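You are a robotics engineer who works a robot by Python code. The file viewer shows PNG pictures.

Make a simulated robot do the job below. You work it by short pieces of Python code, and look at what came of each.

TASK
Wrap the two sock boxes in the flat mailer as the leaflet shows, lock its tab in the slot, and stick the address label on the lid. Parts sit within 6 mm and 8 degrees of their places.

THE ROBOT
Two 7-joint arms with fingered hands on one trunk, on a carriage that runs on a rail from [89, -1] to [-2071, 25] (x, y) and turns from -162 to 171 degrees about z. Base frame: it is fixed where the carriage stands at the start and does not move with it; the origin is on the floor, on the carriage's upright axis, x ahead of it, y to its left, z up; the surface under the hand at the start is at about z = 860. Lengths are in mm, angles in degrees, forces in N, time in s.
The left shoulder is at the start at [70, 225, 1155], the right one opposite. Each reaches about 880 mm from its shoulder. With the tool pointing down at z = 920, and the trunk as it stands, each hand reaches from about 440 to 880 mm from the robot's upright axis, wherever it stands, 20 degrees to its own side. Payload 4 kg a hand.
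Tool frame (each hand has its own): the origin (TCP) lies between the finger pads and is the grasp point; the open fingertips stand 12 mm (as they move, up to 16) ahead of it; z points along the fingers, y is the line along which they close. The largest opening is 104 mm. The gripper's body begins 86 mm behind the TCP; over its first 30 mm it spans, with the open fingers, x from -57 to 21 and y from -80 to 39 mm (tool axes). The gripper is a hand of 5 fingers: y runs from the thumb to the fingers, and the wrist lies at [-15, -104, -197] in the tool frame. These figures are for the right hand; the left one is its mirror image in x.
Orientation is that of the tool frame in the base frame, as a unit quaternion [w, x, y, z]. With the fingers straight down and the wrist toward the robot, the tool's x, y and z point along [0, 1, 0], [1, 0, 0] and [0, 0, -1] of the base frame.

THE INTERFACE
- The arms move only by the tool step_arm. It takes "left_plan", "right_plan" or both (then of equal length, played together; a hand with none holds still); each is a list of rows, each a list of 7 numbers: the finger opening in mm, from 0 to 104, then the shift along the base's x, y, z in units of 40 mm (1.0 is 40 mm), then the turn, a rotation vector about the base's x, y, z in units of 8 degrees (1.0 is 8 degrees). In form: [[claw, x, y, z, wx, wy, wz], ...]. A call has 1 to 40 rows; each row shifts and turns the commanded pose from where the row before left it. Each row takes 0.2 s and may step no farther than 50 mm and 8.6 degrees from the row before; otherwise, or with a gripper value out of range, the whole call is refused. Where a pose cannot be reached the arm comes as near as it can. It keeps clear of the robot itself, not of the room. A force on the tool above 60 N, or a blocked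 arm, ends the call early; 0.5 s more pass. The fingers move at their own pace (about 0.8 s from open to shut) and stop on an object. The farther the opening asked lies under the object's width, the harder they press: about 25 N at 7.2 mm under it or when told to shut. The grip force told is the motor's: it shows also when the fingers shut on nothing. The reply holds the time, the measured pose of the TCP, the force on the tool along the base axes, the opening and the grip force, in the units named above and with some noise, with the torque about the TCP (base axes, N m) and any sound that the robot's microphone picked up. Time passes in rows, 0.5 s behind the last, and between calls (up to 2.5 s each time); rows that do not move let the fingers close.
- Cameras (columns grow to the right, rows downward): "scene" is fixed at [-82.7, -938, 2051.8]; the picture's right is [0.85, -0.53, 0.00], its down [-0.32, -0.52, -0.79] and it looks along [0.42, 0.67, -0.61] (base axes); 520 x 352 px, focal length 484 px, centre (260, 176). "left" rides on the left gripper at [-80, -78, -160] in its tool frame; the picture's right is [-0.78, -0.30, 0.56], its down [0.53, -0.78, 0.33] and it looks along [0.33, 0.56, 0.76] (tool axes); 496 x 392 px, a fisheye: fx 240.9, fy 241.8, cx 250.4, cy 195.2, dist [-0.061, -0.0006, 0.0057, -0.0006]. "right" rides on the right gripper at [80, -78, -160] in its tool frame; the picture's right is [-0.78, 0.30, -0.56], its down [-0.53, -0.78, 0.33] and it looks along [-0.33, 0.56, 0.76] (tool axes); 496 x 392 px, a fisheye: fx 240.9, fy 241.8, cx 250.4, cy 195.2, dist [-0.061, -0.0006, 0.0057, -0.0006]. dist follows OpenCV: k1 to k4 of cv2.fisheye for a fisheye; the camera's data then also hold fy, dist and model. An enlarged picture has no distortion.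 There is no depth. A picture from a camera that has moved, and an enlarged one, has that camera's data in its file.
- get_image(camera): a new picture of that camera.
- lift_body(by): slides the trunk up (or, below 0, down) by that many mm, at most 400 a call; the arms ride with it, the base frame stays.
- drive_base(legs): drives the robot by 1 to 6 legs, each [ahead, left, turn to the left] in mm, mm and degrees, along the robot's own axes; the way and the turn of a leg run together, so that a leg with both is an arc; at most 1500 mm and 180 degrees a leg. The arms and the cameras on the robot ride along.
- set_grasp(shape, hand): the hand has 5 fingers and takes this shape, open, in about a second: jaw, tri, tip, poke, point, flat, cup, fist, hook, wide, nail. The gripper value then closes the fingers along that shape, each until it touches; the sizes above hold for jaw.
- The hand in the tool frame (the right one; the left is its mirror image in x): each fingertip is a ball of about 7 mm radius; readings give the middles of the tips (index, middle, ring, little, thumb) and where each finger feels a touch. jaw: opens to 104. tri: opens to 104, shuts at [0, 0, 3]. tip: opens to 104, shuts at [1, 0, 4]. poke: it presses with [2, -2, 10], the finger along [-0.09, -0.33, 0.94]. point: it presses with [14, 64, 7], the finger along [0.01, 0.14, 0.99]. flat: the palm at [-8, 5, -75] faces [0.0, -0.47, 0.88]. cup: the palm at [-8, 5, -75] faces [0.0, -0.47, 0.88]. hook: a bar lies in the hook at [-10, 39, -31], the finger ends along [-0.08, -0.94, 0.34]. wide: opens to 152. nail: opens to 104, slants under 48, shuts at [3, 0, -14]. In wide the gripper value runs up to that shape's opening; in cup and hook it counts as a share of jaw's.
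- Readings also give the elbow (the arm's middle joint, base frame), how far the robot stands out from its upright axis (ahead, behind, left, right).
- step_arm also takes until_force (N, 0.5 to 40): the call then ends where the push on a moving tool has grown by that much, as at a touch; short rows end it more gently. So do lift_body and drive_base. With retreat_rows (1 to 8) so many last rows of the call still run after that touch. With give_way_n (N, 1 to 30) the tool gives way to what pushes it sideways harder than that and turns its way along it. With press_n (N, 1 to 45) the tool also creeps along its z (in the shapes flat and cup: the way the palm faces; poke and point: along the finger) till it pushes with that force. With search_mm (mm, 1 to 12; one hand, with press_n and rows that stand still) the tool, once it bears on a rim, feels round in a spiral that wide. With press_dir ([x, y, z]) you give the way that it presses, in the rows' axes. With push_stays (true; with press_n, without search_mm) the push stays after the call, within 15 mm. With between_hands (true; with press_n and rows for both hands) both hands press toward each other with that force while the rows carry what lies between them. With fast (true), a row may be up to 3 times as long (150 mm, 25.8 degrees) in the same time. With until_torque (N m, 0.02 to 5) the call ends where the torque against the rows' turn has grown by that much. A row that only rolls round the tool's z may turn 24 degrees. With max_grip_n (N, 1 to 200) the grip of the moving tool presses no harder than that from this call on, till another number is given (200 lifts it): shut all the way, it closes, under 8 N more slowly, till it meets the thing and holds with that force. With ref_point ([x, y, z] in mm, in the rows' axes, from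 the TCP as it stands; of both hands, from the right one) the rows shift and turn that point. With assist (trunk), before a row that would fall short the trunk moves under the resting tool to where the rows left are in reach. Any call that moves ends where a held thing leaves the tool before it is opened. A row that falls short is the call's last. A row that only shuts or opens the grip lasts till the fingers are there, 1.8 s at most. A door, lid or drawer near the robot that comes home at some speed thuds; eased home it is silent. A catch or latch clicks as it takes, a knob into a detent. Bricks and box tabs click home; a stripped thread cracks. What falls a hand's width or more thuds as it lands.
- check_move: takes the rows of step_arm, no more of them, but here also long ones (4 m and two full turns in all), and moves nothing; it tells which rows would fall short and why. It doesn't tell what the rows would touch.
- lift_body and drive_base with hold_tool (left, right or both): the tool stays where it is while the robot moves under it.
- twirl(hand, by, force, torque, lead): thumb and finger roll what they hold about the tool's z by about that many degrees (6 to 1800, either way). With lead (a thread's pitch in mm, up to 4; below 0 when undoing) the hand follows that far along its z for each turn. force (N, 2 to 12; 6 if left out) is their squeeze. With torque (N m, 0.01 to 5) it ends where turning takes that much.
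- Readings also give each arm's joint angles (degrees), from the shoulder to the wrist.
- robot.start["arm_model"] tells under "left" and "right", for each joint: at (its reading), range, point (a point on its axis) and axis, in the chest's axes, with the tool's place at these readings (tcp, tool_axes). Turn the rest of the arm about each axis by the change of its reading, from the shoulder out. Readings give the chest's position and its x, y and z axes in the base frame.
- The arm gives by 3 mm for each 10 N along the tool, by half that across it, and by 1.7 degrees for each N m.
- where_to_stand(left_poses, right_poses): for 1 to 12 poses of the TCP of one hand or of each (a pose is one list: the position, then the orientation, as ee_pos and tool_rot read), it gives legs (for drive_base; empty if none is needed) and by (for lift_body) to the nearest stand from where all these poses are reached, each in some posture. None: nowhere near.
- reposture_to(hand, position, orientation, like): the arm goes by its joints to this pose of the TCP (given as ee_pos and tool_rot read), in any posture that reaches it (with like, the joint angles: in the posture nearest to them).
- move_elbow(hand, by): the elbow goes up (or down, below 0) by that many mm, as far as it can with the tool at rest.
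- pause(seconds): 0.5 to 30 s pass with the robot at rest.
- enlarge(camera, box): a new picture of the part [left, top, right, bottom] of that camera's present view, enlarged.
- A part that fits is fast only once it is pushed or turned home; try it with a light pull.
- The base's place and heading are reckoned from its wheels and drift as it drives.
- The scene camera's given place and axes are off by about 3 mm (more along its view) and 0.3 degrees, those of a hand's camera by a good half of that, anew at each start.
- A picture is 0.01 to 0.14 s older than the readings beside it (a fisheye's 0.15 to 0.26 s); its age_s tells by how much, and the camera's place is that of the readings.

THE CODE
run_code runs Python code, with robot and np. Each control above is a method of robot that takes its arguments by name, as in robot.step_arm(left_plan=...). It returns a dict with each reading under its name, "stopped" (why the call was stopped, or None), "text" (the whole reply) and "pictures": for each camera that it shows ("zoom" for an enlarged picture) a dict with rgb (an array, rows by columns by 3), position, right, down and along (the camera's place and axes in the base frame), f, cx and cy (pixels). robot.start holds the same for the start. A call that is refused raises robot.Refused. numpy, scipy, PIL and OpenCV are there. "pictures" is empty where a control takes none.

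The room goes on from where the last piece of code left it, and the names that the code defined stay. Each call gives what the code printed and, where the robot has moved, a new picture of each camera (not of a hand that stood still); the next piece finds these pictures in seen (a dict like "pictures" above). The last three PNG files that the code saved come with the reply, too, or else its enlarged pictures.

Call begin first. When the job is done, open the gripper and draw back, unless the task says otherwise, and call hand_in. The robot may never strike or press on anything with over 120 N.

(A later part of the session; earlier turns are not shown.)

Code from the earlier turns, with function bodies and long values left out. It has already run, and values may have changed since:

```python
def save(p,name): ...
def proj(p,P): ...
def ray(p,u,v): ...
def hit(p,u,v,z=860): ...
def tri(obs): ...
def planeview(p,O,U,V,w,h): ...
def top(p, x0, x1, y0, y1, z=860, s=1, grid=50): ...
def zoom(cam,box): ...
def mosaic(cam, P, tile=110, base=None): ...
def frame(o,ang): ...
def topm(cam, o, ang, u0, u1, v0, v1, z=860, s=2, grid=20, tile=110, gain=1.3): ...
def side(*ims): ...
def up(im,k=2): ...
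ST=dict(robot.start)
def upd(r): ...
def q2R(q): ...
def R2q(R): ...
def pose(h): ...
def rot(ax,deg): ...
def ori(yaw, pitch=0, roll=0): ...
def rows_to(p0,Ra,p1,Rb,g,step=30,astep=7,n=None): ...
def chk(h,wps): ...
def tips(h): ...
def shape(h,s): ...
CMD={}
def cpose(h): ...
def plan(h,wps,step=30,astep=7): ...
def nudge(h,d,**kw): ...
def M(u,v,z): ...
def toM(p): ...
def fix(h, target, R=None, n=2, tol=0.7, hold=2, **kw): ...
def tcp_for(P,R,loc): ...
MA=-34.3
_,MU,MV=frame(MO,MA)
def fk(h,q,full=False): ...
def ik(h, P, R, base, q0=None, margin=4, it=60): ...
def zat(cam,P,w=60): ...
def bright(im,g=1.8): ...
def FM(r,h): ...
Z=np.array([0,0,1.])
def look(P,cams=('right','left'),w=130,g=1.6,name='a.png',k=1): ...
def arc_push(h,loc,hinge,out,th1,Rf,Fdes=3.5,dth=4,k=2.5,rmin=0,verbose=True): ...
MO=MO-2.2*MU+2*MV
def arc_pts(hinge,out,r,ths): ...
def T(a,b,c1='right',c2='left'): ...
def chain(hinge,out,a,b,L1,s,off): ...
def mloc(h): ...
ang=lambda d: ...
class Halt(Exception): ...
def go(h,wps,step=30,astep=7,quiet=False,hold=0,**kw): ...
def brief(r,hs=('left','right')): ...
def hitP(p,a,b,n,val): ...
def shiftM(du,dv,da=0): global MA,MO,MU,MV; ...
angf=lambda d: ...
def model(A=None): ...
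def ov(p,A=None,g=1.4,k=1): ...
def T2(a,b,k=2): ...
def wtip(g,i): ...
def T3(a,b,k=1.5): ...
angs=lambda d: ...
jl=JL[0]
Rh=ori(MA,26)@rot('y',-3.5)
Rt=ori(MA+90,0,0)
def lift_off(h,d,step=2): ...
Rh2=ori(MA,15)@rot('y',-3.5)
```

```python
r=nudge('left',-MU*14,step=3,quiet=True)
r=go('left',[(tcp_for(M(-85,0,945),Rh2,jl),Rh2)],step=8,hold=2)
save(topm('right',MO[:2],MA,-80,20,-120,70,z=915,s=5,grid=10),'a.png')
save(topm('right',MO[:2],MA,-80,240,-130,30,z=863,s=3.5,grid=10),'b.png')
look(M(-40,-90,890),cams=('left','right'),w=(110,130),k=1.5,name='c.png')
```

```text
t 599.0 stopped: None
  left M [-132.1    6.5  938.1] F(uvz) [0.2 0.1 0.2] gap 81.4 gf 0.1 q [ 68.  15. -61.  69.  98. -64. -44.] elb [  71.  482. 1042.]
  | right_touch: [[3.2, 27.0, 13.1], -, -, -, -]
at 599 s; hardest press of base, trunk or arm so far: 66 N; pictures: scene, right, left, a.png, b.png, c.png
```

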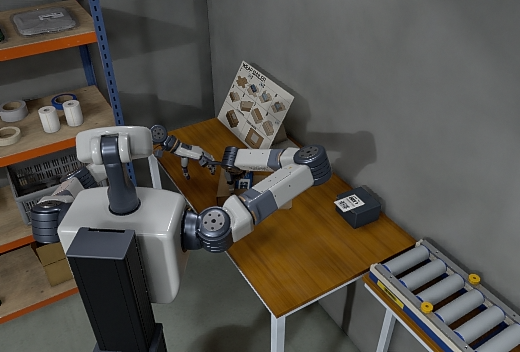

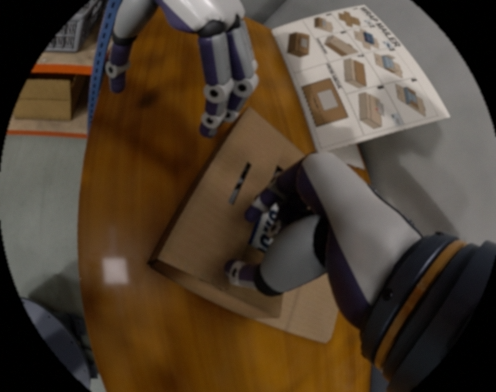

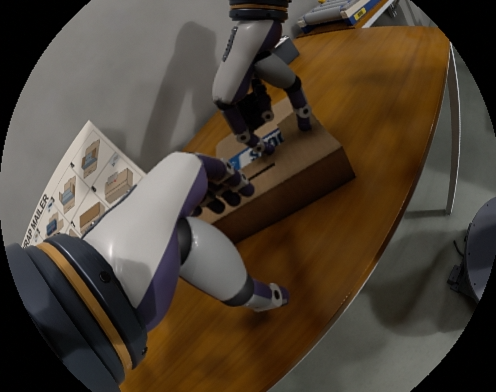

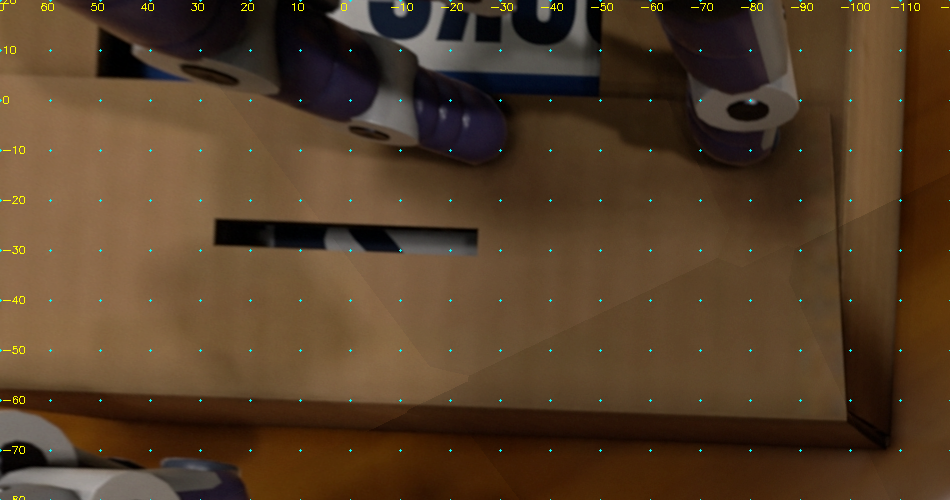

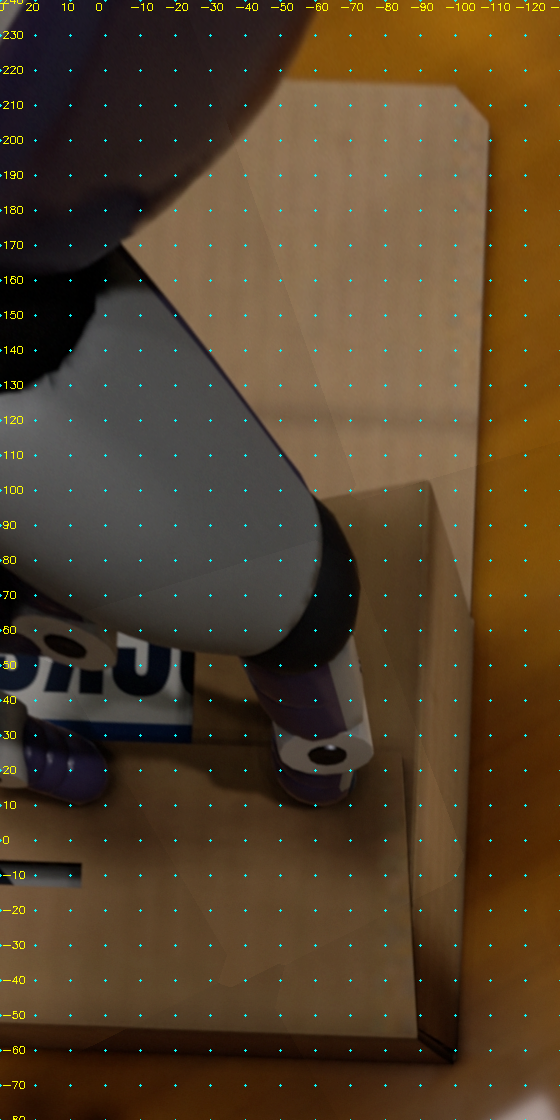

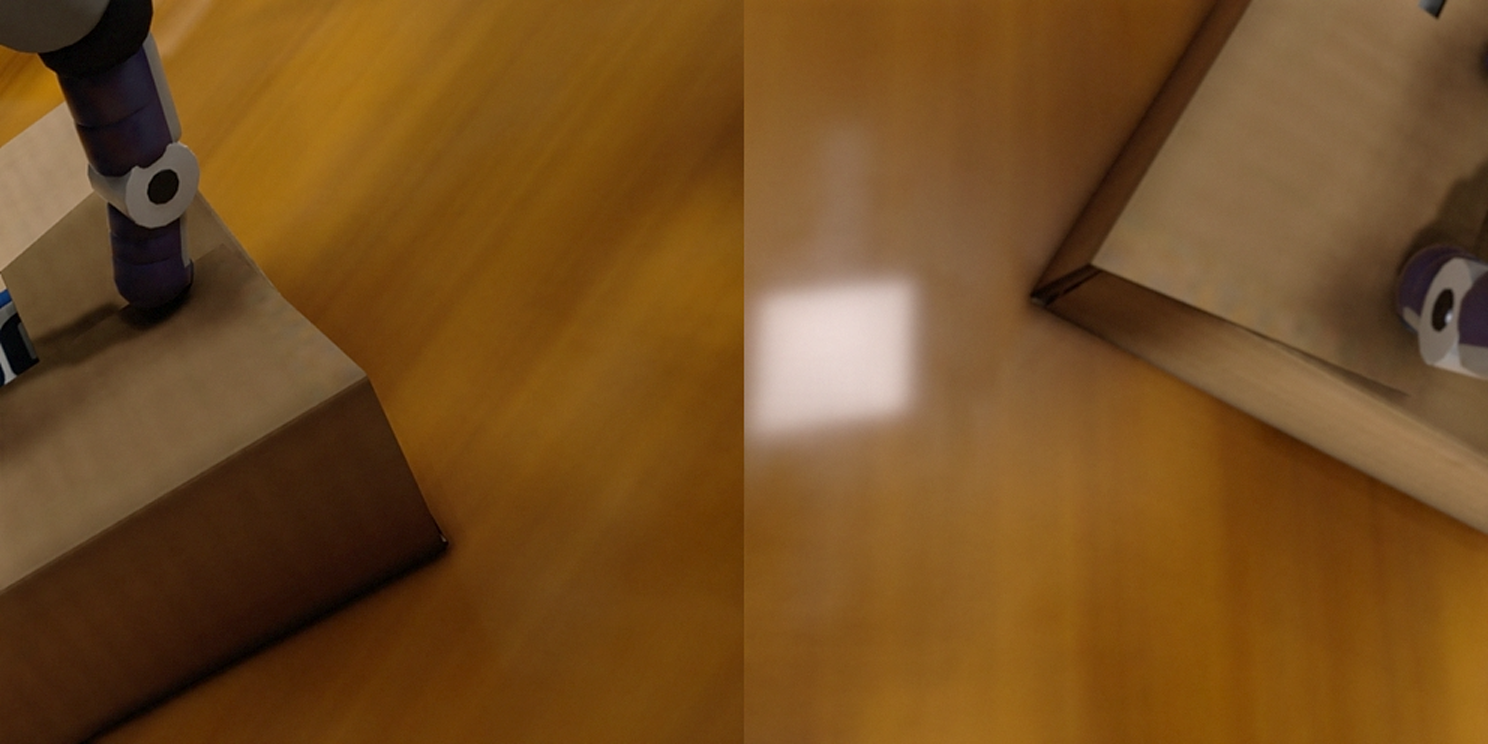

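```python
shiftM(4.5,-1,-2.0)
Rh=ori(MA,25)@rot('y',-1); V0=8
JL=mloc('left'); jl=JL[0]
r=go('left',[(tcp_for(M(-52,V0,940),Rh,jl),Rh),(tcp_for(M(-52,V0,930),Rh,jl),Rh)],step=6,astep=4,hold=2,quiet=True)
for i in range(2):
    t=toM(tips('left')); print(t[0],t[1]); e=-51.5-(t[0][0]+t[1][0])/2
    if abs(e)>0.6: nudge('left',MU*e,hold=2,quiet=True)
r=nudge('left',-Z*10,step=1.5,until_force=3,quiet=True)
r=go('left',[(None,None)],hold=10,press_n=20,press_dir=[0,0,-1],push_stays=True)
print(toM(tips('left')))
save(topm('right',MO[:2],MA,-80,20,-120,70,z=915,s=5,grid=10),'a.png')
```

```text
[-51.7   6.5 930.4] [-51.   23.1 929.1]
[-51.7   6.5 930.4] [-51.   23.1 929.1]
t 606.7 stopped: None
  left M [-98.2  13.6 901.5] F(uvz) [-3.3 -1.6 15.8] gap 83.6 gf 0.0 q [ 60.  10. -56.  62. 104. -56. -61.] elb [ 86. 453. 999.]
  | left_touch: [[-6.1, 47.0, 8.9], [11.0, 51.2, 12.4], -, -, -]
  | right_touch: [[3.5, 26.3, 12.0], -, -, -, [4.4, -28.9, 11.7]]
[[ -53.2    7.5  921.1]
 [ -50.6   23.7  921.6]
 [ -53.5   40.6  924.8]
 [ -60.2   56.3  938.1]
 [-141.8   14.   876.3]]
at 607 s; hardest press of base, trunk or arm so far: 66 N; pictures: scene, left, a.png
```

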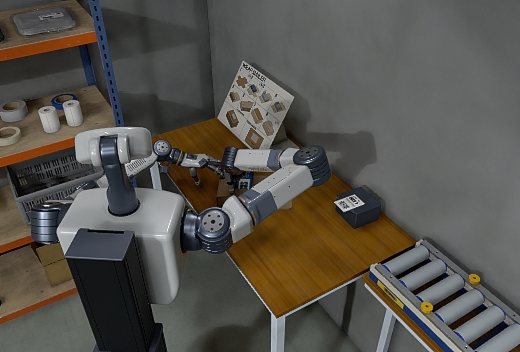

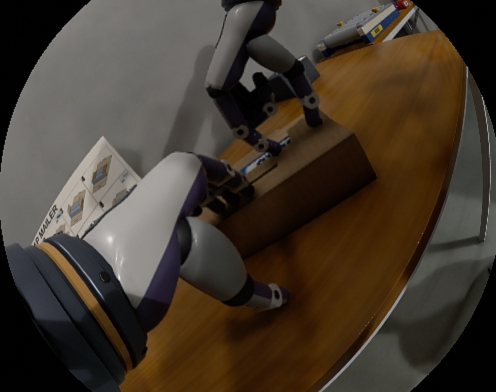

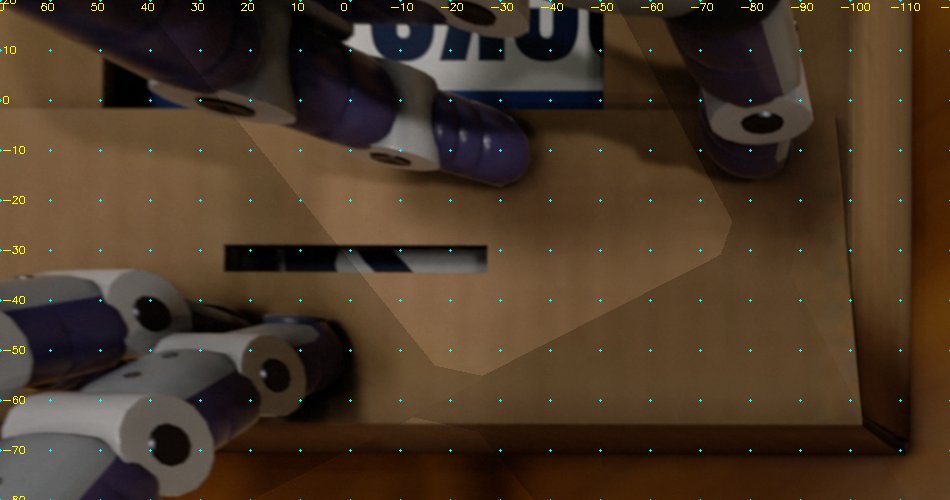

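```python
r=lift_off('right',Z*20,step=3)
r=nudge('right',Z*35+MU*30,step=10,hold=3)
print(ST['left_wrist_force'],toM(tips('left'))[[0,1]])
look(M(-10,-20,905),cams=('left','right'),w=(170,200),k=1.5)
Rb=ori(MA+172,6)
chk('right',[(M(150,-40,985),ori(MA+130,5)),(M(205,0,930),Rb),(M(214,0,858),Rb),(M(180,0,875),Rb)])
```

```text
t 609.6 stopped: None
  right M [-12.3 -55.1 944. ] F(uvz) [-0.1  0.1  0.2] gap 36.0 gf 0.1 q [ 112.   52. -120.  118.   59.  -56.   73.] elb [ 638.  -59. 1232.]
  | left_touch: [[-6.1, 45.8, 8.2], [10.2, 51.0, 11.7], -, -, -]
t 611.4 stopped: None
  right M [ 17.9 -55.9 978.3] F(uvz) [0.1 0.1 0.3] gap 36.0 gf 0.1 q [ 117.   56. -121.  117.   66.  -57.   65.] elb [ 635.  -90. 1243.]
  | left_touch: [[-6.5, 46.4, 9.0], [10.9, 51.0, 12.4], -, -, -]
[0.0, -0.7, 21.7] [[-51.6   8.4 921.2]
 [-51.6  25.8 921.4]]
every row is in reach
right fingertips at the last pose, as now bent (base frame): [[739.0, 280.0, 871.0], [771.0, 264.0, 918.0], [785.0, 273.0, 926.0], [793.0, 280.0, 933.0], [778.0, 246.0, 867.0]]
at 611 s; hardest press of base, trunk or arm so far: 66 N; pictures: scene, right, a.png
```

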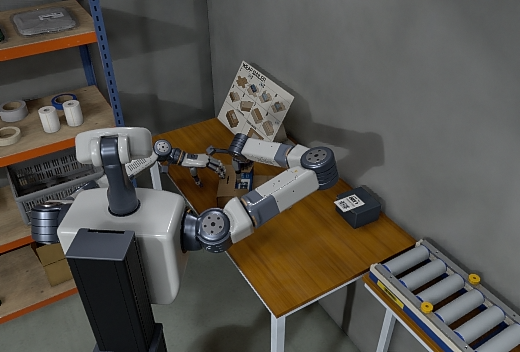

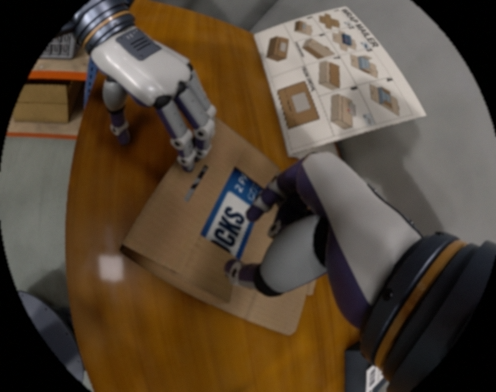

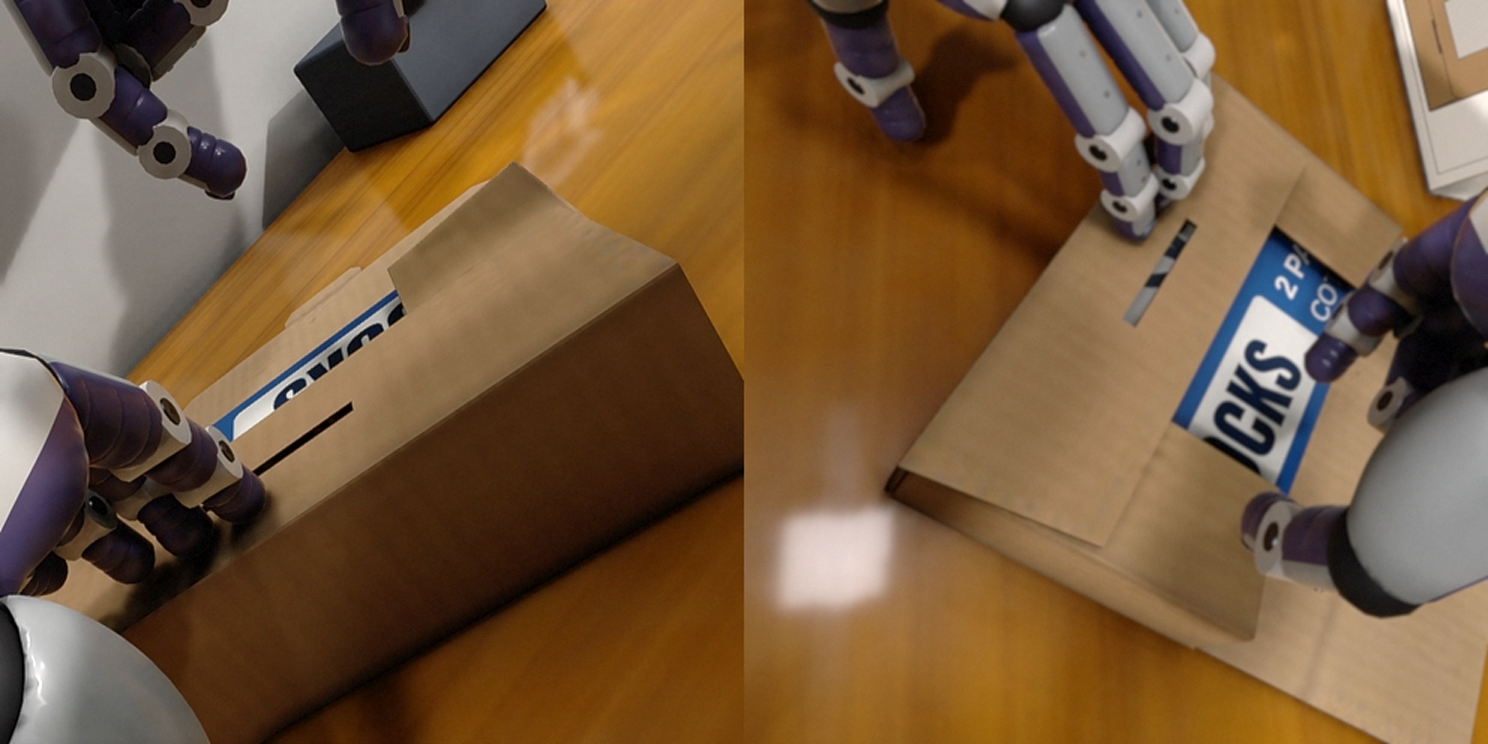

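```python
r=go('right',[(M(150,-40,985),ori(MA+130,5))],step=20)
r=shape('right','nail')
r=go('right',[(M(215,0,925),Rb,48)],step=20,hold=3)
save(topm('right',MO[:2],MA,50,260,-120,120,z=863,s=4,grid=10),'a.png')
```

```text
t 613.4 stopped: None
  right M [150.5 -40.2 981.6] F(uvz) [-0.4  0.3 -0.4] gap 36.0 gf 0.0 q [ 110.   72. -114.   94.  116.  -47.  -32.] elb [ 633. -171. 1195.]
  | left_touch: [[-6.3, 45.7, 10.1], [11.3, 50.2, 11.4], -, -, -]
t 616.9 stopped: None
  right M [214.8  -0.7 922.5] F(uvz) [ 0.1 -0.   0.1] gap 47.7 gf 0.1 q [  90.   48. -105.   37.  144.  -88. -101.] elb [ 646.  -21. 1150.]
  | left_touch: [-, [11.0, 50.3, 12.5], -, -, -]
at 617 s; hardest press of base, trunk or arm so far: 66 N; pictures: scene, right, a.png
```

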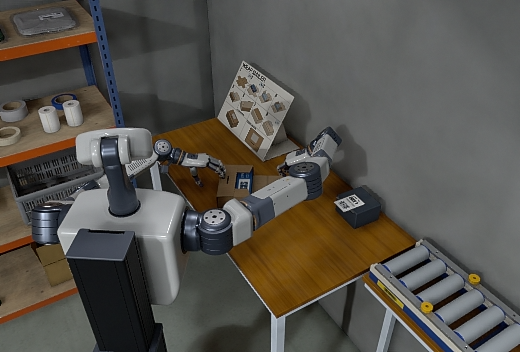

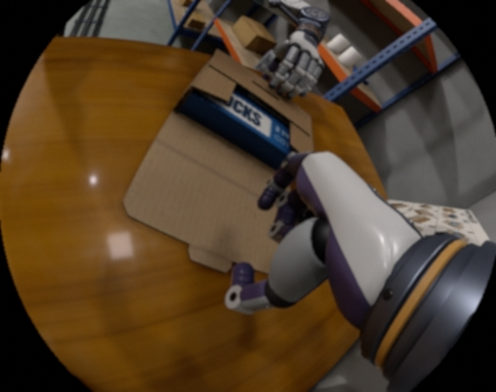

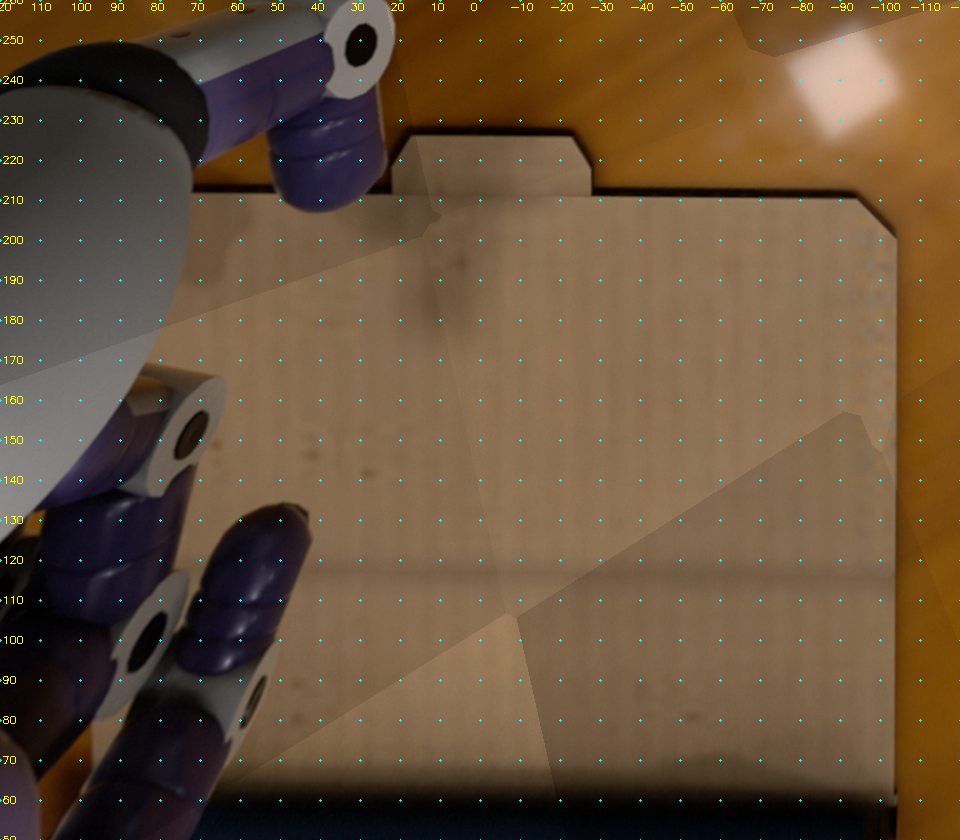

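```python
thl=np.array([1,-32.3,-14.3]); Rb=ori(MA+174,6)
r=go('right',[(tcp_for(M(243,-3,895),Rb,thl),Rb,48),(tcp_for(M(243,-3,876),Rb,thl),Rb,48)],hold=2,step=10,quiet=True)
r=nudge('right',-Z*14,step=1.5,until_force=1.5)
r=go('right',[(None,None)],hold=3,press_n=2,press_dir=[0,0,-1])
print(toM(tips('right'))[[0,4]])
for i in range(12):
    r=nudge('right',-MU*2,step=2,quiet=True,hold=0)
    print(toM(tips('right')[4]),FM(r,'right'),r.get('right_touch'))
    if FM(r,'right')[0]>5: break
look(M(222,-3,865),cams=('right',),w=(90,),k=1.5)
```

```text
t 620.9 stopped: stopped in row 6 (right hand): the force on the tool changed by as much as was asked; the commanded pose now lies on the row's line, as far along as the tool got
  right M [211.1   2.  857.3] F(uvz) [-0.4  0.6  0.8] gap 48.0 gf 0.1 q [  79.   43.  -94.   28.  138.  -88. -107.] elb [ 632.    1. 1110.]
  | left_touch: [-, [11.1, 50.0, 12.1], -, -, -]
  | right_touch: [-, -, -, -, [-1.8, -26.9, -5.6]]
t 621.8 stopped: None
  right M [211.4   2.2 857.4] F(uvz) [-0.1  0.2  1.9] gap 48.0 gf 0.0 q [  79.   43.  -94.   28.  138.  -88. -108.] elb [ 632.    5. 1110.]
  | left_touch: [[-6.1, 46.1, 9.9], [11.1, 50.7, 12.0], -, -, -]
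  | right_touch: [-, -, -, -, [-2.1, -29.2, -5.8]]
[[182.    5.2 873.9]
 [244.6  -3.2 868.9]]
[241.7  -4.8 868.7] [ 0.5 -1.   2.3] [None, None, None, None, [-1.8, -28.2, -6.9]]
[239.5  -5.1 868. ] [0.3 0.8 2.7] [None, None, None, None, [-3.3, -29.3, -5.7]]
[237.8  -4.5 867.7] [0.7 0.1 1.9] [None, None, None, None, [-1.9, -28.7, -6.0]]
[235.5  -4.2 867.1] [0.7 0.4 2. ] [None, None, None, None, [-2.1, -32.3, -6.6]]
[234.2  -4.2 868.1] [2.1 0.5 3. ] [None, None, None, None, [-1.5, -28.0, -6.4]]
[233.8  -2.  866.9] [3.2 0.2 3. ] [None, None, None, None, [0.4, -28.5, -6.7]]
[233.4  -3.3 867.6] [9.4 0.1 5.9] [None, None, None, None, [1.4, -27.7, -7.1]]
at 626 s; hardest press of base, trunk or arm so far: 66 N; pictures: scene, right, a.png
```

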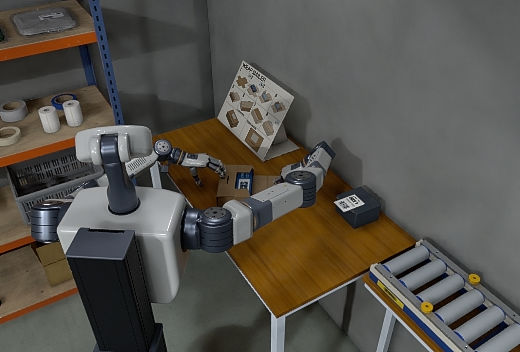

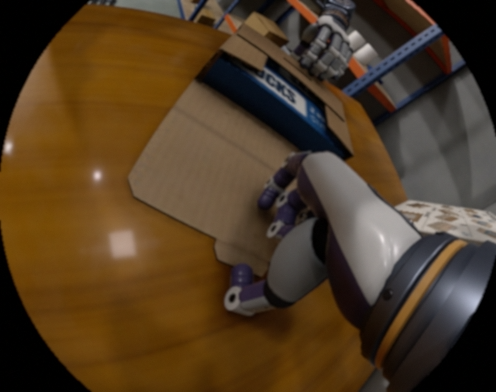

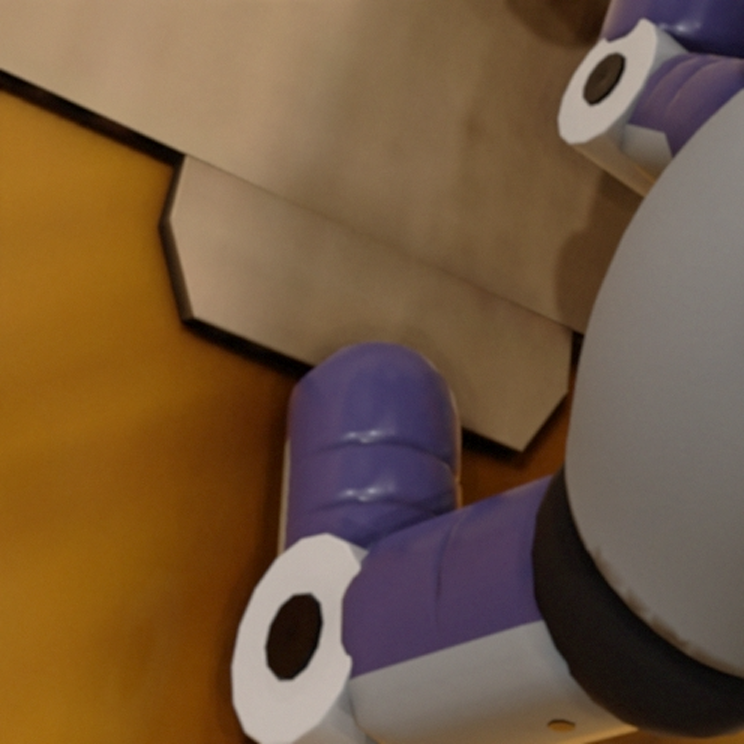

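```python
def tab_arc(hu,th1,Fd,ds=1.6,k=2.5,n=30):
    lost=0
    for i in range(n):
        p,R=pose('right'); c=toM(tips('right')[4]+R@np.array([-1,5.8,7.6])); a=c[0]-hu; b=c[2]-861.5
        th=np.degrees(np.arctan2(b,a)); rr=np.hypot(a,b); t=np.radians(th)
        er=MU*np.cos(t)+Z*np.sin(t); et=-MU*np.sin(t)+Z*np.cos(t)
        F=np.array(ST['right_wrist_force']); tt=ST.get('right_touch')
        print('th %.0f r %.1f Fr %.1f Ft %.1f'%(th,rr,F@er,F@et),[x for x in tt if x] if tt else None)
        lost=lost+1 if not tt else 0
        if th>=th1 or lost>=2 or rr<9: break
        t2=t+ds/15/2; er=MU*np.cos(t2)+Z*np.sin(t2); et=-MU*np.sin(t2)+Z*np.cos(t2)
        nudge('right',et*ds+er*np.clip((F@er-Fd(th))/k*0.5,-1,0.8),step=3,quiet=True)
tab_arc(212,58,lambda th:9.5)
look(M(218,-3,870),cams=('right',),w=(90,),k=1.5)
```

```text
th -4 r 15.1 Fr 9.0 Ft 6.5 [[1.4, -27.7, -7.1]]
th -4 r 15.4 Fr 7.8 Ft 1.9 [[1.4, -28.2, -8.1]]
th -2 r 15.4 Fr 8.3 Ft 0.3 [[3.2, -28.5, -6.8]]
th 1 r 13.7 Fr 8.9 Ft -0.9 [[4.0, -27.1, -6.6]]
th 15 r 15.8 Fr 10.2 Ft -2.9 [[4.7, -27.7, -6.3]]
th 27 r 14.0 Fr 9.0 Ft -4.7 [[3.5, -28.4, -7.8]]
th 21 r 14.1 Fr 10.5 Ft -3.4 [[3.6, -27.5, -6.4]]
th 29 r 14.9 Fr 8.6 Ft -5.0 [[3.6, -27.2, -6.6]]
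th 38 r 16.0 Fr 8.2 Ft -5.9 [[2.9, -28.3, -6.9]]
th 36 r 17.7 Fr 9.7 Ft -6.0 [[2.5, -27.8, -7.1]]
th 44 r 17.0 Fr 9.8 Ft -9.1 [[2.0, -28.5, -6.1]]
th 47 r 17.5 Fr 9.4 Ft -11.1 [[2.9, -28.0, -5.5]]
th 56 r 15.4 Fr 8.4 Ft -11.3 [[2.3, -27.6, -6.8]]
th 58 r 17.5 Fr 9.9 Ft -13.4 [[0.9, -26.4, -6.1]]
th 58 r 17.2 Fr 9.9 Ft -14.1 [[1.9, -28.3, -6.4]]
th 61 r 16.5 Fr 9.9 Ft -16.3 [[0.5, -28.3, -6.4]]
at 636 s; hardest press of base, trunk or arm so far: 66 N; pictures: scene, right, a.png
```

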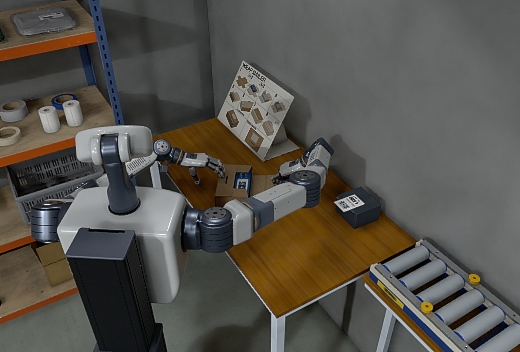

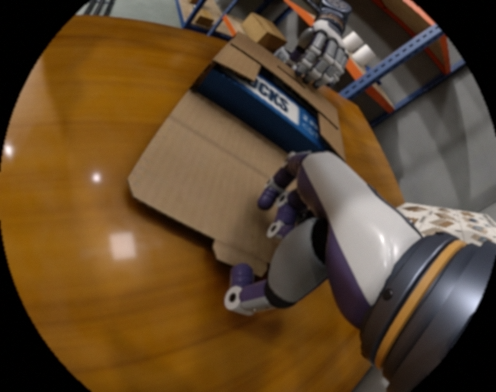

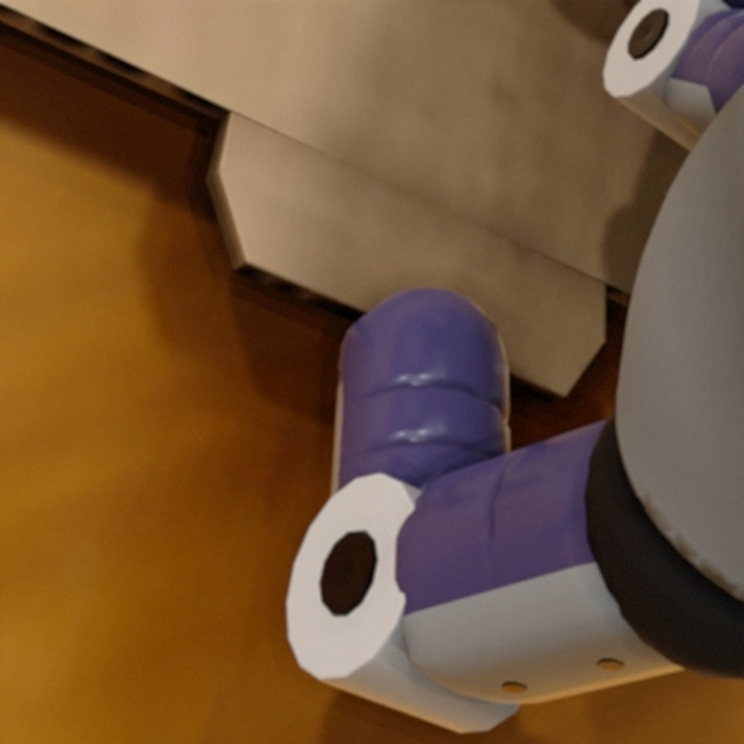

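```python
print(FM(ST,'left'),np.array(ST['left_wrist_force'])@np.array([MU,MV,Z]).T,toM(tips('left'))[[0,1]])
z_a=zat('left',M(20,-20,905),170)
for i in range(6):
    r=nudge('right',MU*1.5,step=2,quiet=True)
    print(toM(tips('right')[4]),FM(r,'right'),r.get('right_touch'))
    if FM(r,'right')[0]<10: break
save(bright(side(z_a,zat('right',M(150,-40,870),260))),'a.png')
save(topm('right',MO[:2],MA,50,260,-120,120,z=863,s=4,grid=10),'b.png')
```

```text
[ 0.1 -0.4 20.2] [-9.4 -0.6 21. ] [[-54.5   8.3 921.3]
 [-55.1  25.  921.1]]
[226.8  -5.6 882.7] [15.9 -3.2  1.2] [None, None, None, None, [1.2, -26.2, -6.6]]
[225.6  -5.5 883.8] [14.5 -2.4  0. ] [None, None, None, None, [1.5, -26.0, -6.9]]
[225.2  -4.9 885.1] [11.1 -3.   0.2] [None, None, None, None, [0.4, -25.8, -7.2]]
[226.7  -4.7 885.6] [ 7.3 -2.   0.7] [None, None, None, None, [0.4, -25.8, -7.1]]
at 639 s; hardest press of base, trunk or arm so far: 66 N; pictures: scene, a.png, b.png
```

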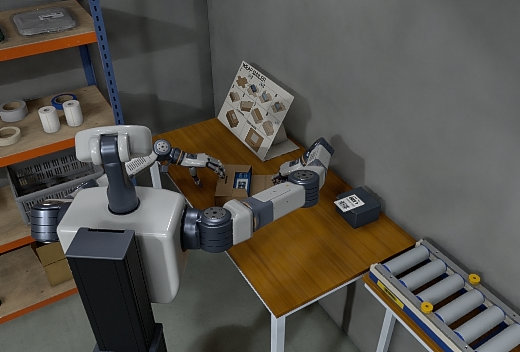

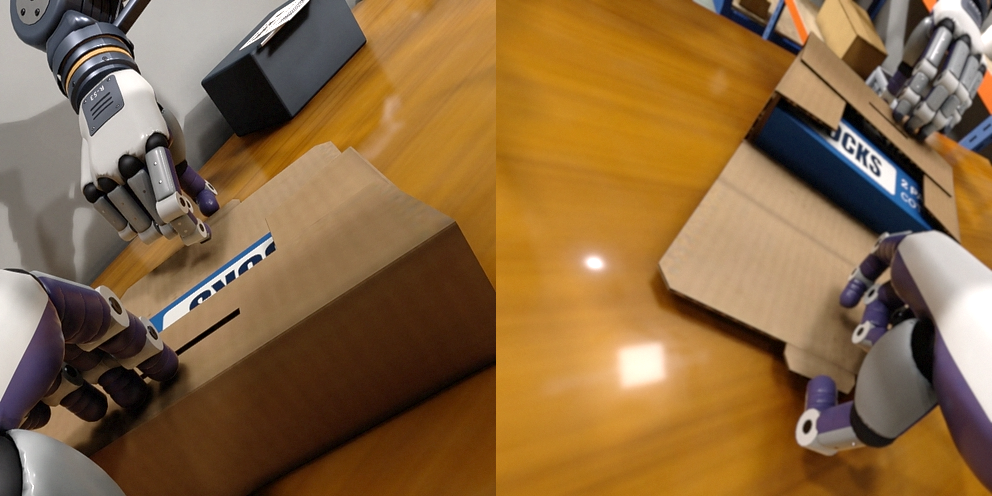

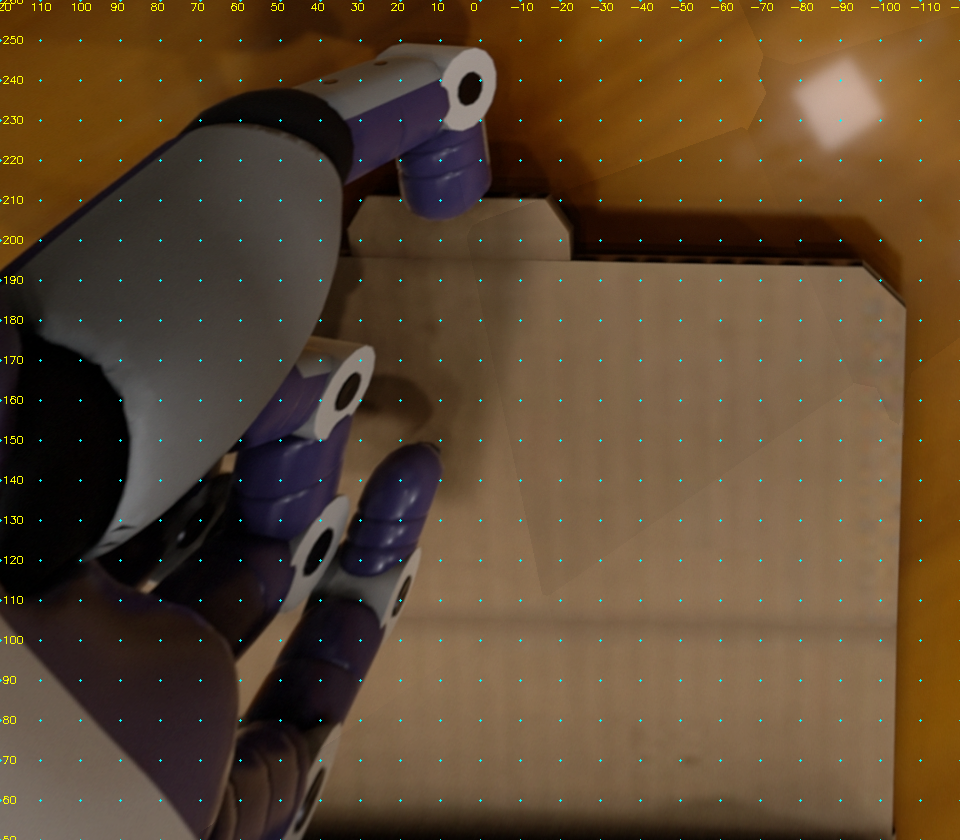

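```python
shiftM(-9,-2,-0.6)
loc=np.array([0.5,-26.5,-7]); p,R=pose('right'); ce=toM(p+R@loc); print(ce)
arc_push('right',loc,M(118.25,ce[1],861.5),MU,52,lambda th: Rb,Fdes=7,dth=3,rmin=92)
look(M(190,0,920),cams=('right','left'),w=(130,80),k=1.5)
```

```text
[230.    0.1 878. ]
th 8.4 r 113.0 Fr 7.4 Ft -0.4 [[0.4, -25.8, -7.1]]
th 10.8 r 111.8 Fr 7.4 Ft -0.6 [[-1.3, -26.8, -6.0]]
th 14.4 r 112.2 Fr 7.6 Ft -1.0 [[-1.9, -27.1, -6.0]]
th 17.5 r 113.1 Fr 7.0 Ft -2.1 [[-3.7, -27.0, -5.9]]
th 20.6 r 111.4 Fr 8.4 Ft -2.9 [[-2.1, -27.9, -6.0]]
th 23.2 r 112.8 Fr 8.6 Ft -2.1 [[-3.1, -26.9, -5.7]]
th 26.3 r 113.6 Fr 10.5 Ft -2.3 [[-3.8, -26.8, -5.2]]
th 30.0 r 114.3 Fr 8.4 Ft -2.9 [[-1.6, -25.6, -5.2]]
th 33.1 r 116.0 Fr 8.4 Ft -3.3 [[-2.0, -26.8, -5.6]]
th 37.2 r 110.8 Fr 0.1 Ft 0.6 None
th 40.1 r 108.1 Fr 0.2 Ft -0.0 None
at 648 s; hardest press of base, trunk or arm so far: 66 N; pictures: scene, right, a.png
```

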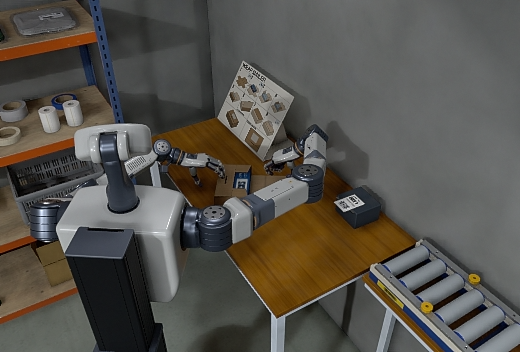

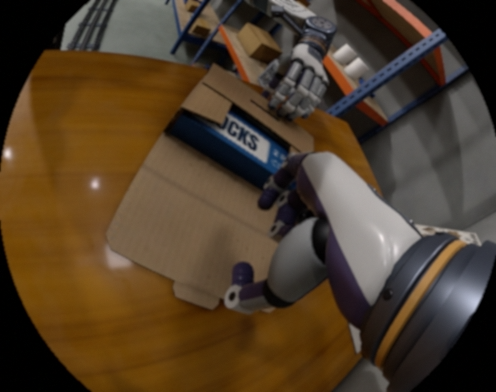

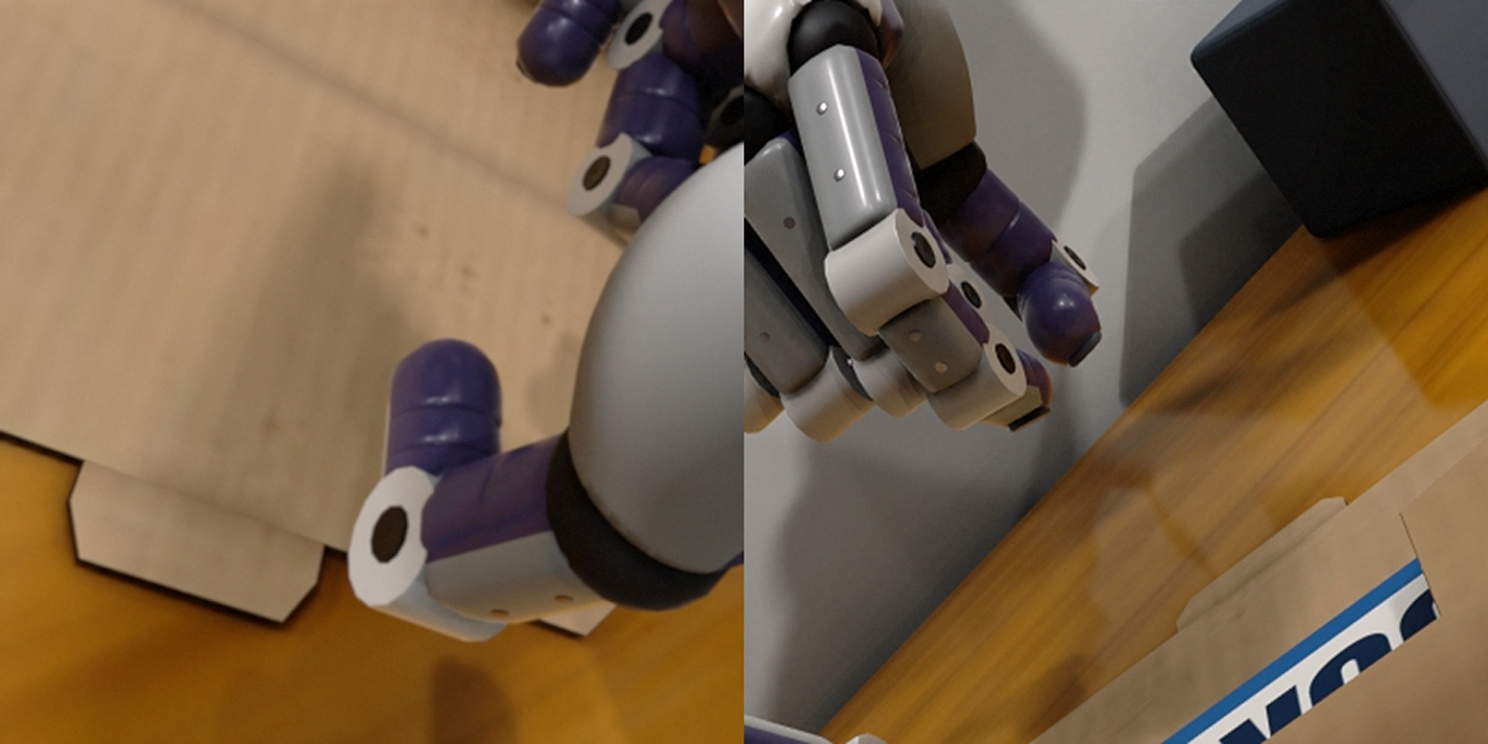

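```python
r=go('right',[(M(225,0,935),Rb,36)],step=10,hold=3); RT=mloc('right'); print(RT[[0,4]])
save(topm('right',MO[:2],MA,50,260,-120,120,z=863,s=4,grid=10),'a.png')
save(topm('right',MO[:2],MA,-80,70,-120,120,z=915,s=4,grid=10,tile=80),'b.png')
print(toM(tips('left'))[[0,1]],ST['left_wrist_force'])
```

```text
t 649.5 stopped: None
  right M [225.6   1.4 936.2] F(uvz) [ 0.4  0.  -0.1] gap 36.5 gf 0.1 q [  85.   47.  -90.   34.  134.  -93. -100.] elb [ 641.  -19. 1146.]
  | left_touch: [[-6.8, 46.0, 8.7], [11.3, 49.7, 11.4], -, -, -]
[[  2.5  24.7 -14.4]
 [  2.1 -25.5 -15.2]]
[[-44.1   9.  920.4]
 [-44.7  27.2 921. ]] [-2.4, 2.0, 20.4]
at 650 s; hardest press of base, trunk or arm so far: 66 N; pictures: scene, right, a.png, b.png
```

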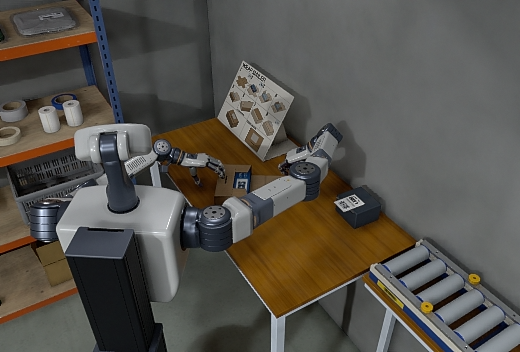

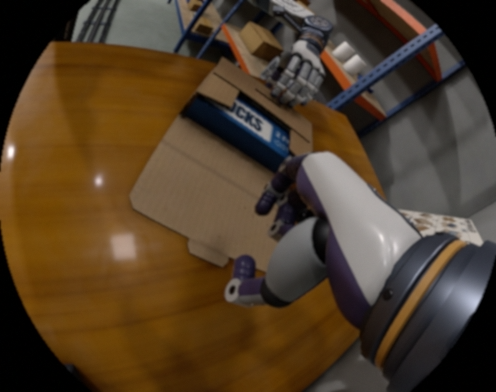

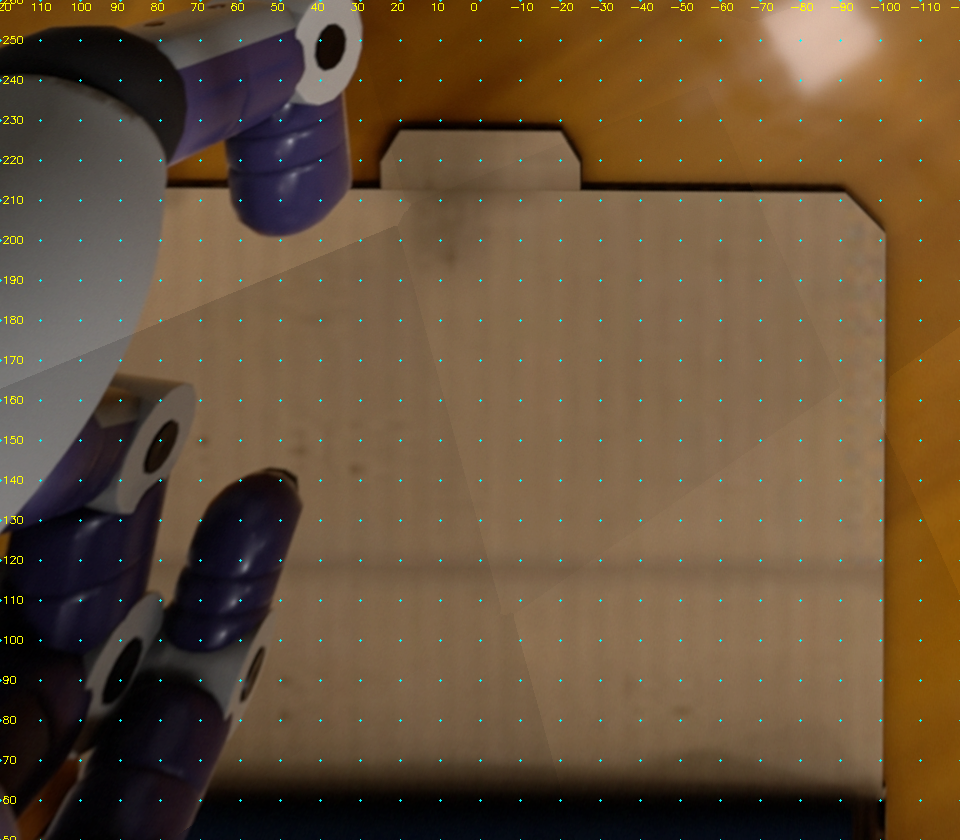

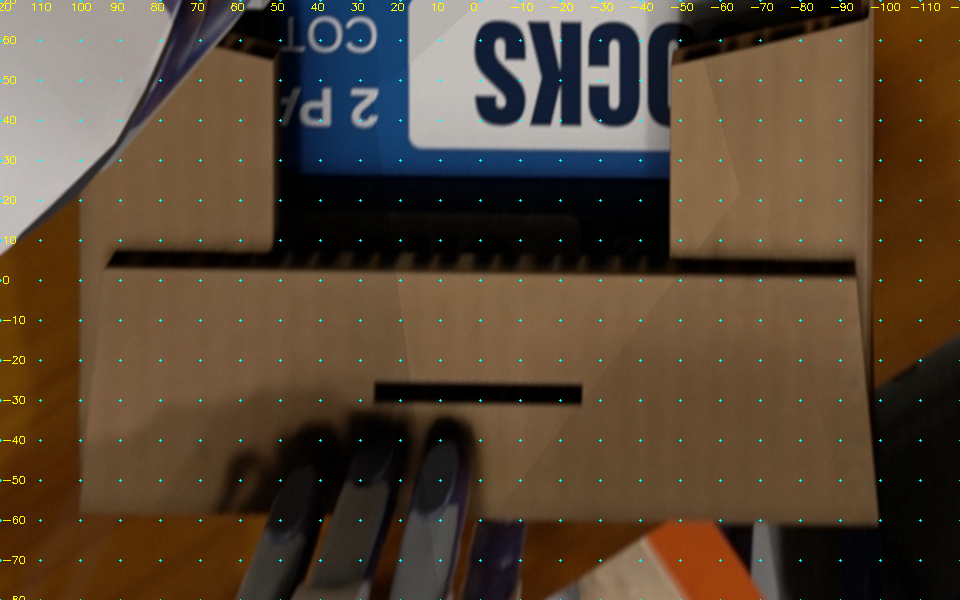

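```python
thl=np.array([2,-25.7,-15]); Rb=ori(MA+176,3.5)
r=go('right',[(tcp_for(M(243,0,895),Rb,thl),Rb,36),(tcp_for(M(243,0,876),Rb,thl),Rb,36)],hold=2,step=10,quiet=True)
r=nudge('right',-Z*14,step=1.5,until_force=1.5)
r=go('right',[(None,None)],hold=3,press_n=2.5,press_dir=[0,0,-1])
print(toM(tips('right'))[[0,4]])
for i in range(14):
    r=nudge('right',-MU*(2 if FM(r,'right')[0]<3 else 1.2),step=2,quiet=True,hold=0)
    print(toM(tips('right')[4]),toM(tips('right')[0]),FM(r,'right'),r.get('right_touch'))
    if FM(r,'right')[0]>10: break
look(M(215,0,865),cams=('right',),w=(110,),k=1.5)
```

```text
t 653.5 stopped: stopped in row 7 (right hand): the force on the tool changed by as much as was asked; the commanded pose now lies on the row's line, as far along as the tool got
  right M [216.6   5.2 855. ] F(uvz) [-0.1  0.2  0.7] gap 36.5 gf 0.0 q [  79.   43.  -94.   30.  136.  -88. -107.] elb [ 633.    2. 1111.]
  | left_touch: [[-5.7, 46.4, 8.9], [12.1, 49.6, 11.6], -, -, -]
  | right_touch: [[5.1, 22.0, -4.8], -, -, -, -]
t 654.8 stopped: None
  right M [216.6   4.9 854.6] F(uvz) [0.1 0.3 1.7] gap 36.8 gf 0.1 q [  79.   43.  -94.   30.  136.  -88. -107.] elb [ 634.    3. 1111.]
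  | left_touch: [-, [11.1, 49.5, 12.1], -, -, -]
  | right_touch: [[4.5, 20.1, -6.7], -, -, -, -]
[[192.8   4.  870.6]
 [242.8   1.1 868.1]]
[241.3   0.8 867.1] [192.5   4.3 869.2] [0.6 1.5 1.8] [[6.0, 19.4, -6.9], None, None, None, None]
[241.2  -0.1 869.4] [192.3   3.5 871.5] [1.  0.6 4.7] [[4.8, 19.3, -7.1], None, None, None, None]
[238.7  -0.4 869.4] [187.1   4.3 871.2] [ 2.1 -0.5  3.8] [[4.8, 22.0, -5.5], None, None, None, None]
[236.1   0.4 870.1] [185.6   4.  872.6] [0.7 0.2 2.4] [[4.3, 22.4, -6.0], None, None, None, None]
[237.5   0.9 868.8] [186.6   3.4 870.8] [ 2.1 -0.9  3.1] [[4.7, 22.1, -5.9], None, None, None, [-1.5, -20.7, -7.4]]
[237.2   0.4 869. ] [185.6   2.  870.3] [4.9 0.3 3.8] [[5.5, 21.1, -6.8], None, None, None, [-1.6, -21.4, -7.4]]
[237.    0.3 869. ] [185.3   2.  870.3] [5.5 0.4 4.9] [[6.1, 20.9, -6.7], None, None, None, [-2.0, -21.0, -7.3]]
[236.9   0.2 868.7] [185.3   1.9 870.3] [7.8 0.9 6.3] [[4.7, 21.0, -6.4], None, None, None, [-1.7, -20.8, -6.2]]
[236.4   1.4 869. ] [184.8   3.1 870.6] [11.9  1.2  4.3] [[5.1, 20.9, -5.8], None, None, None, [-2.0, -22.7, -6.7]]
at 661 s; hardest press of base, trunk or arm so far: 66 N; pictures: scene, right, a.png
```

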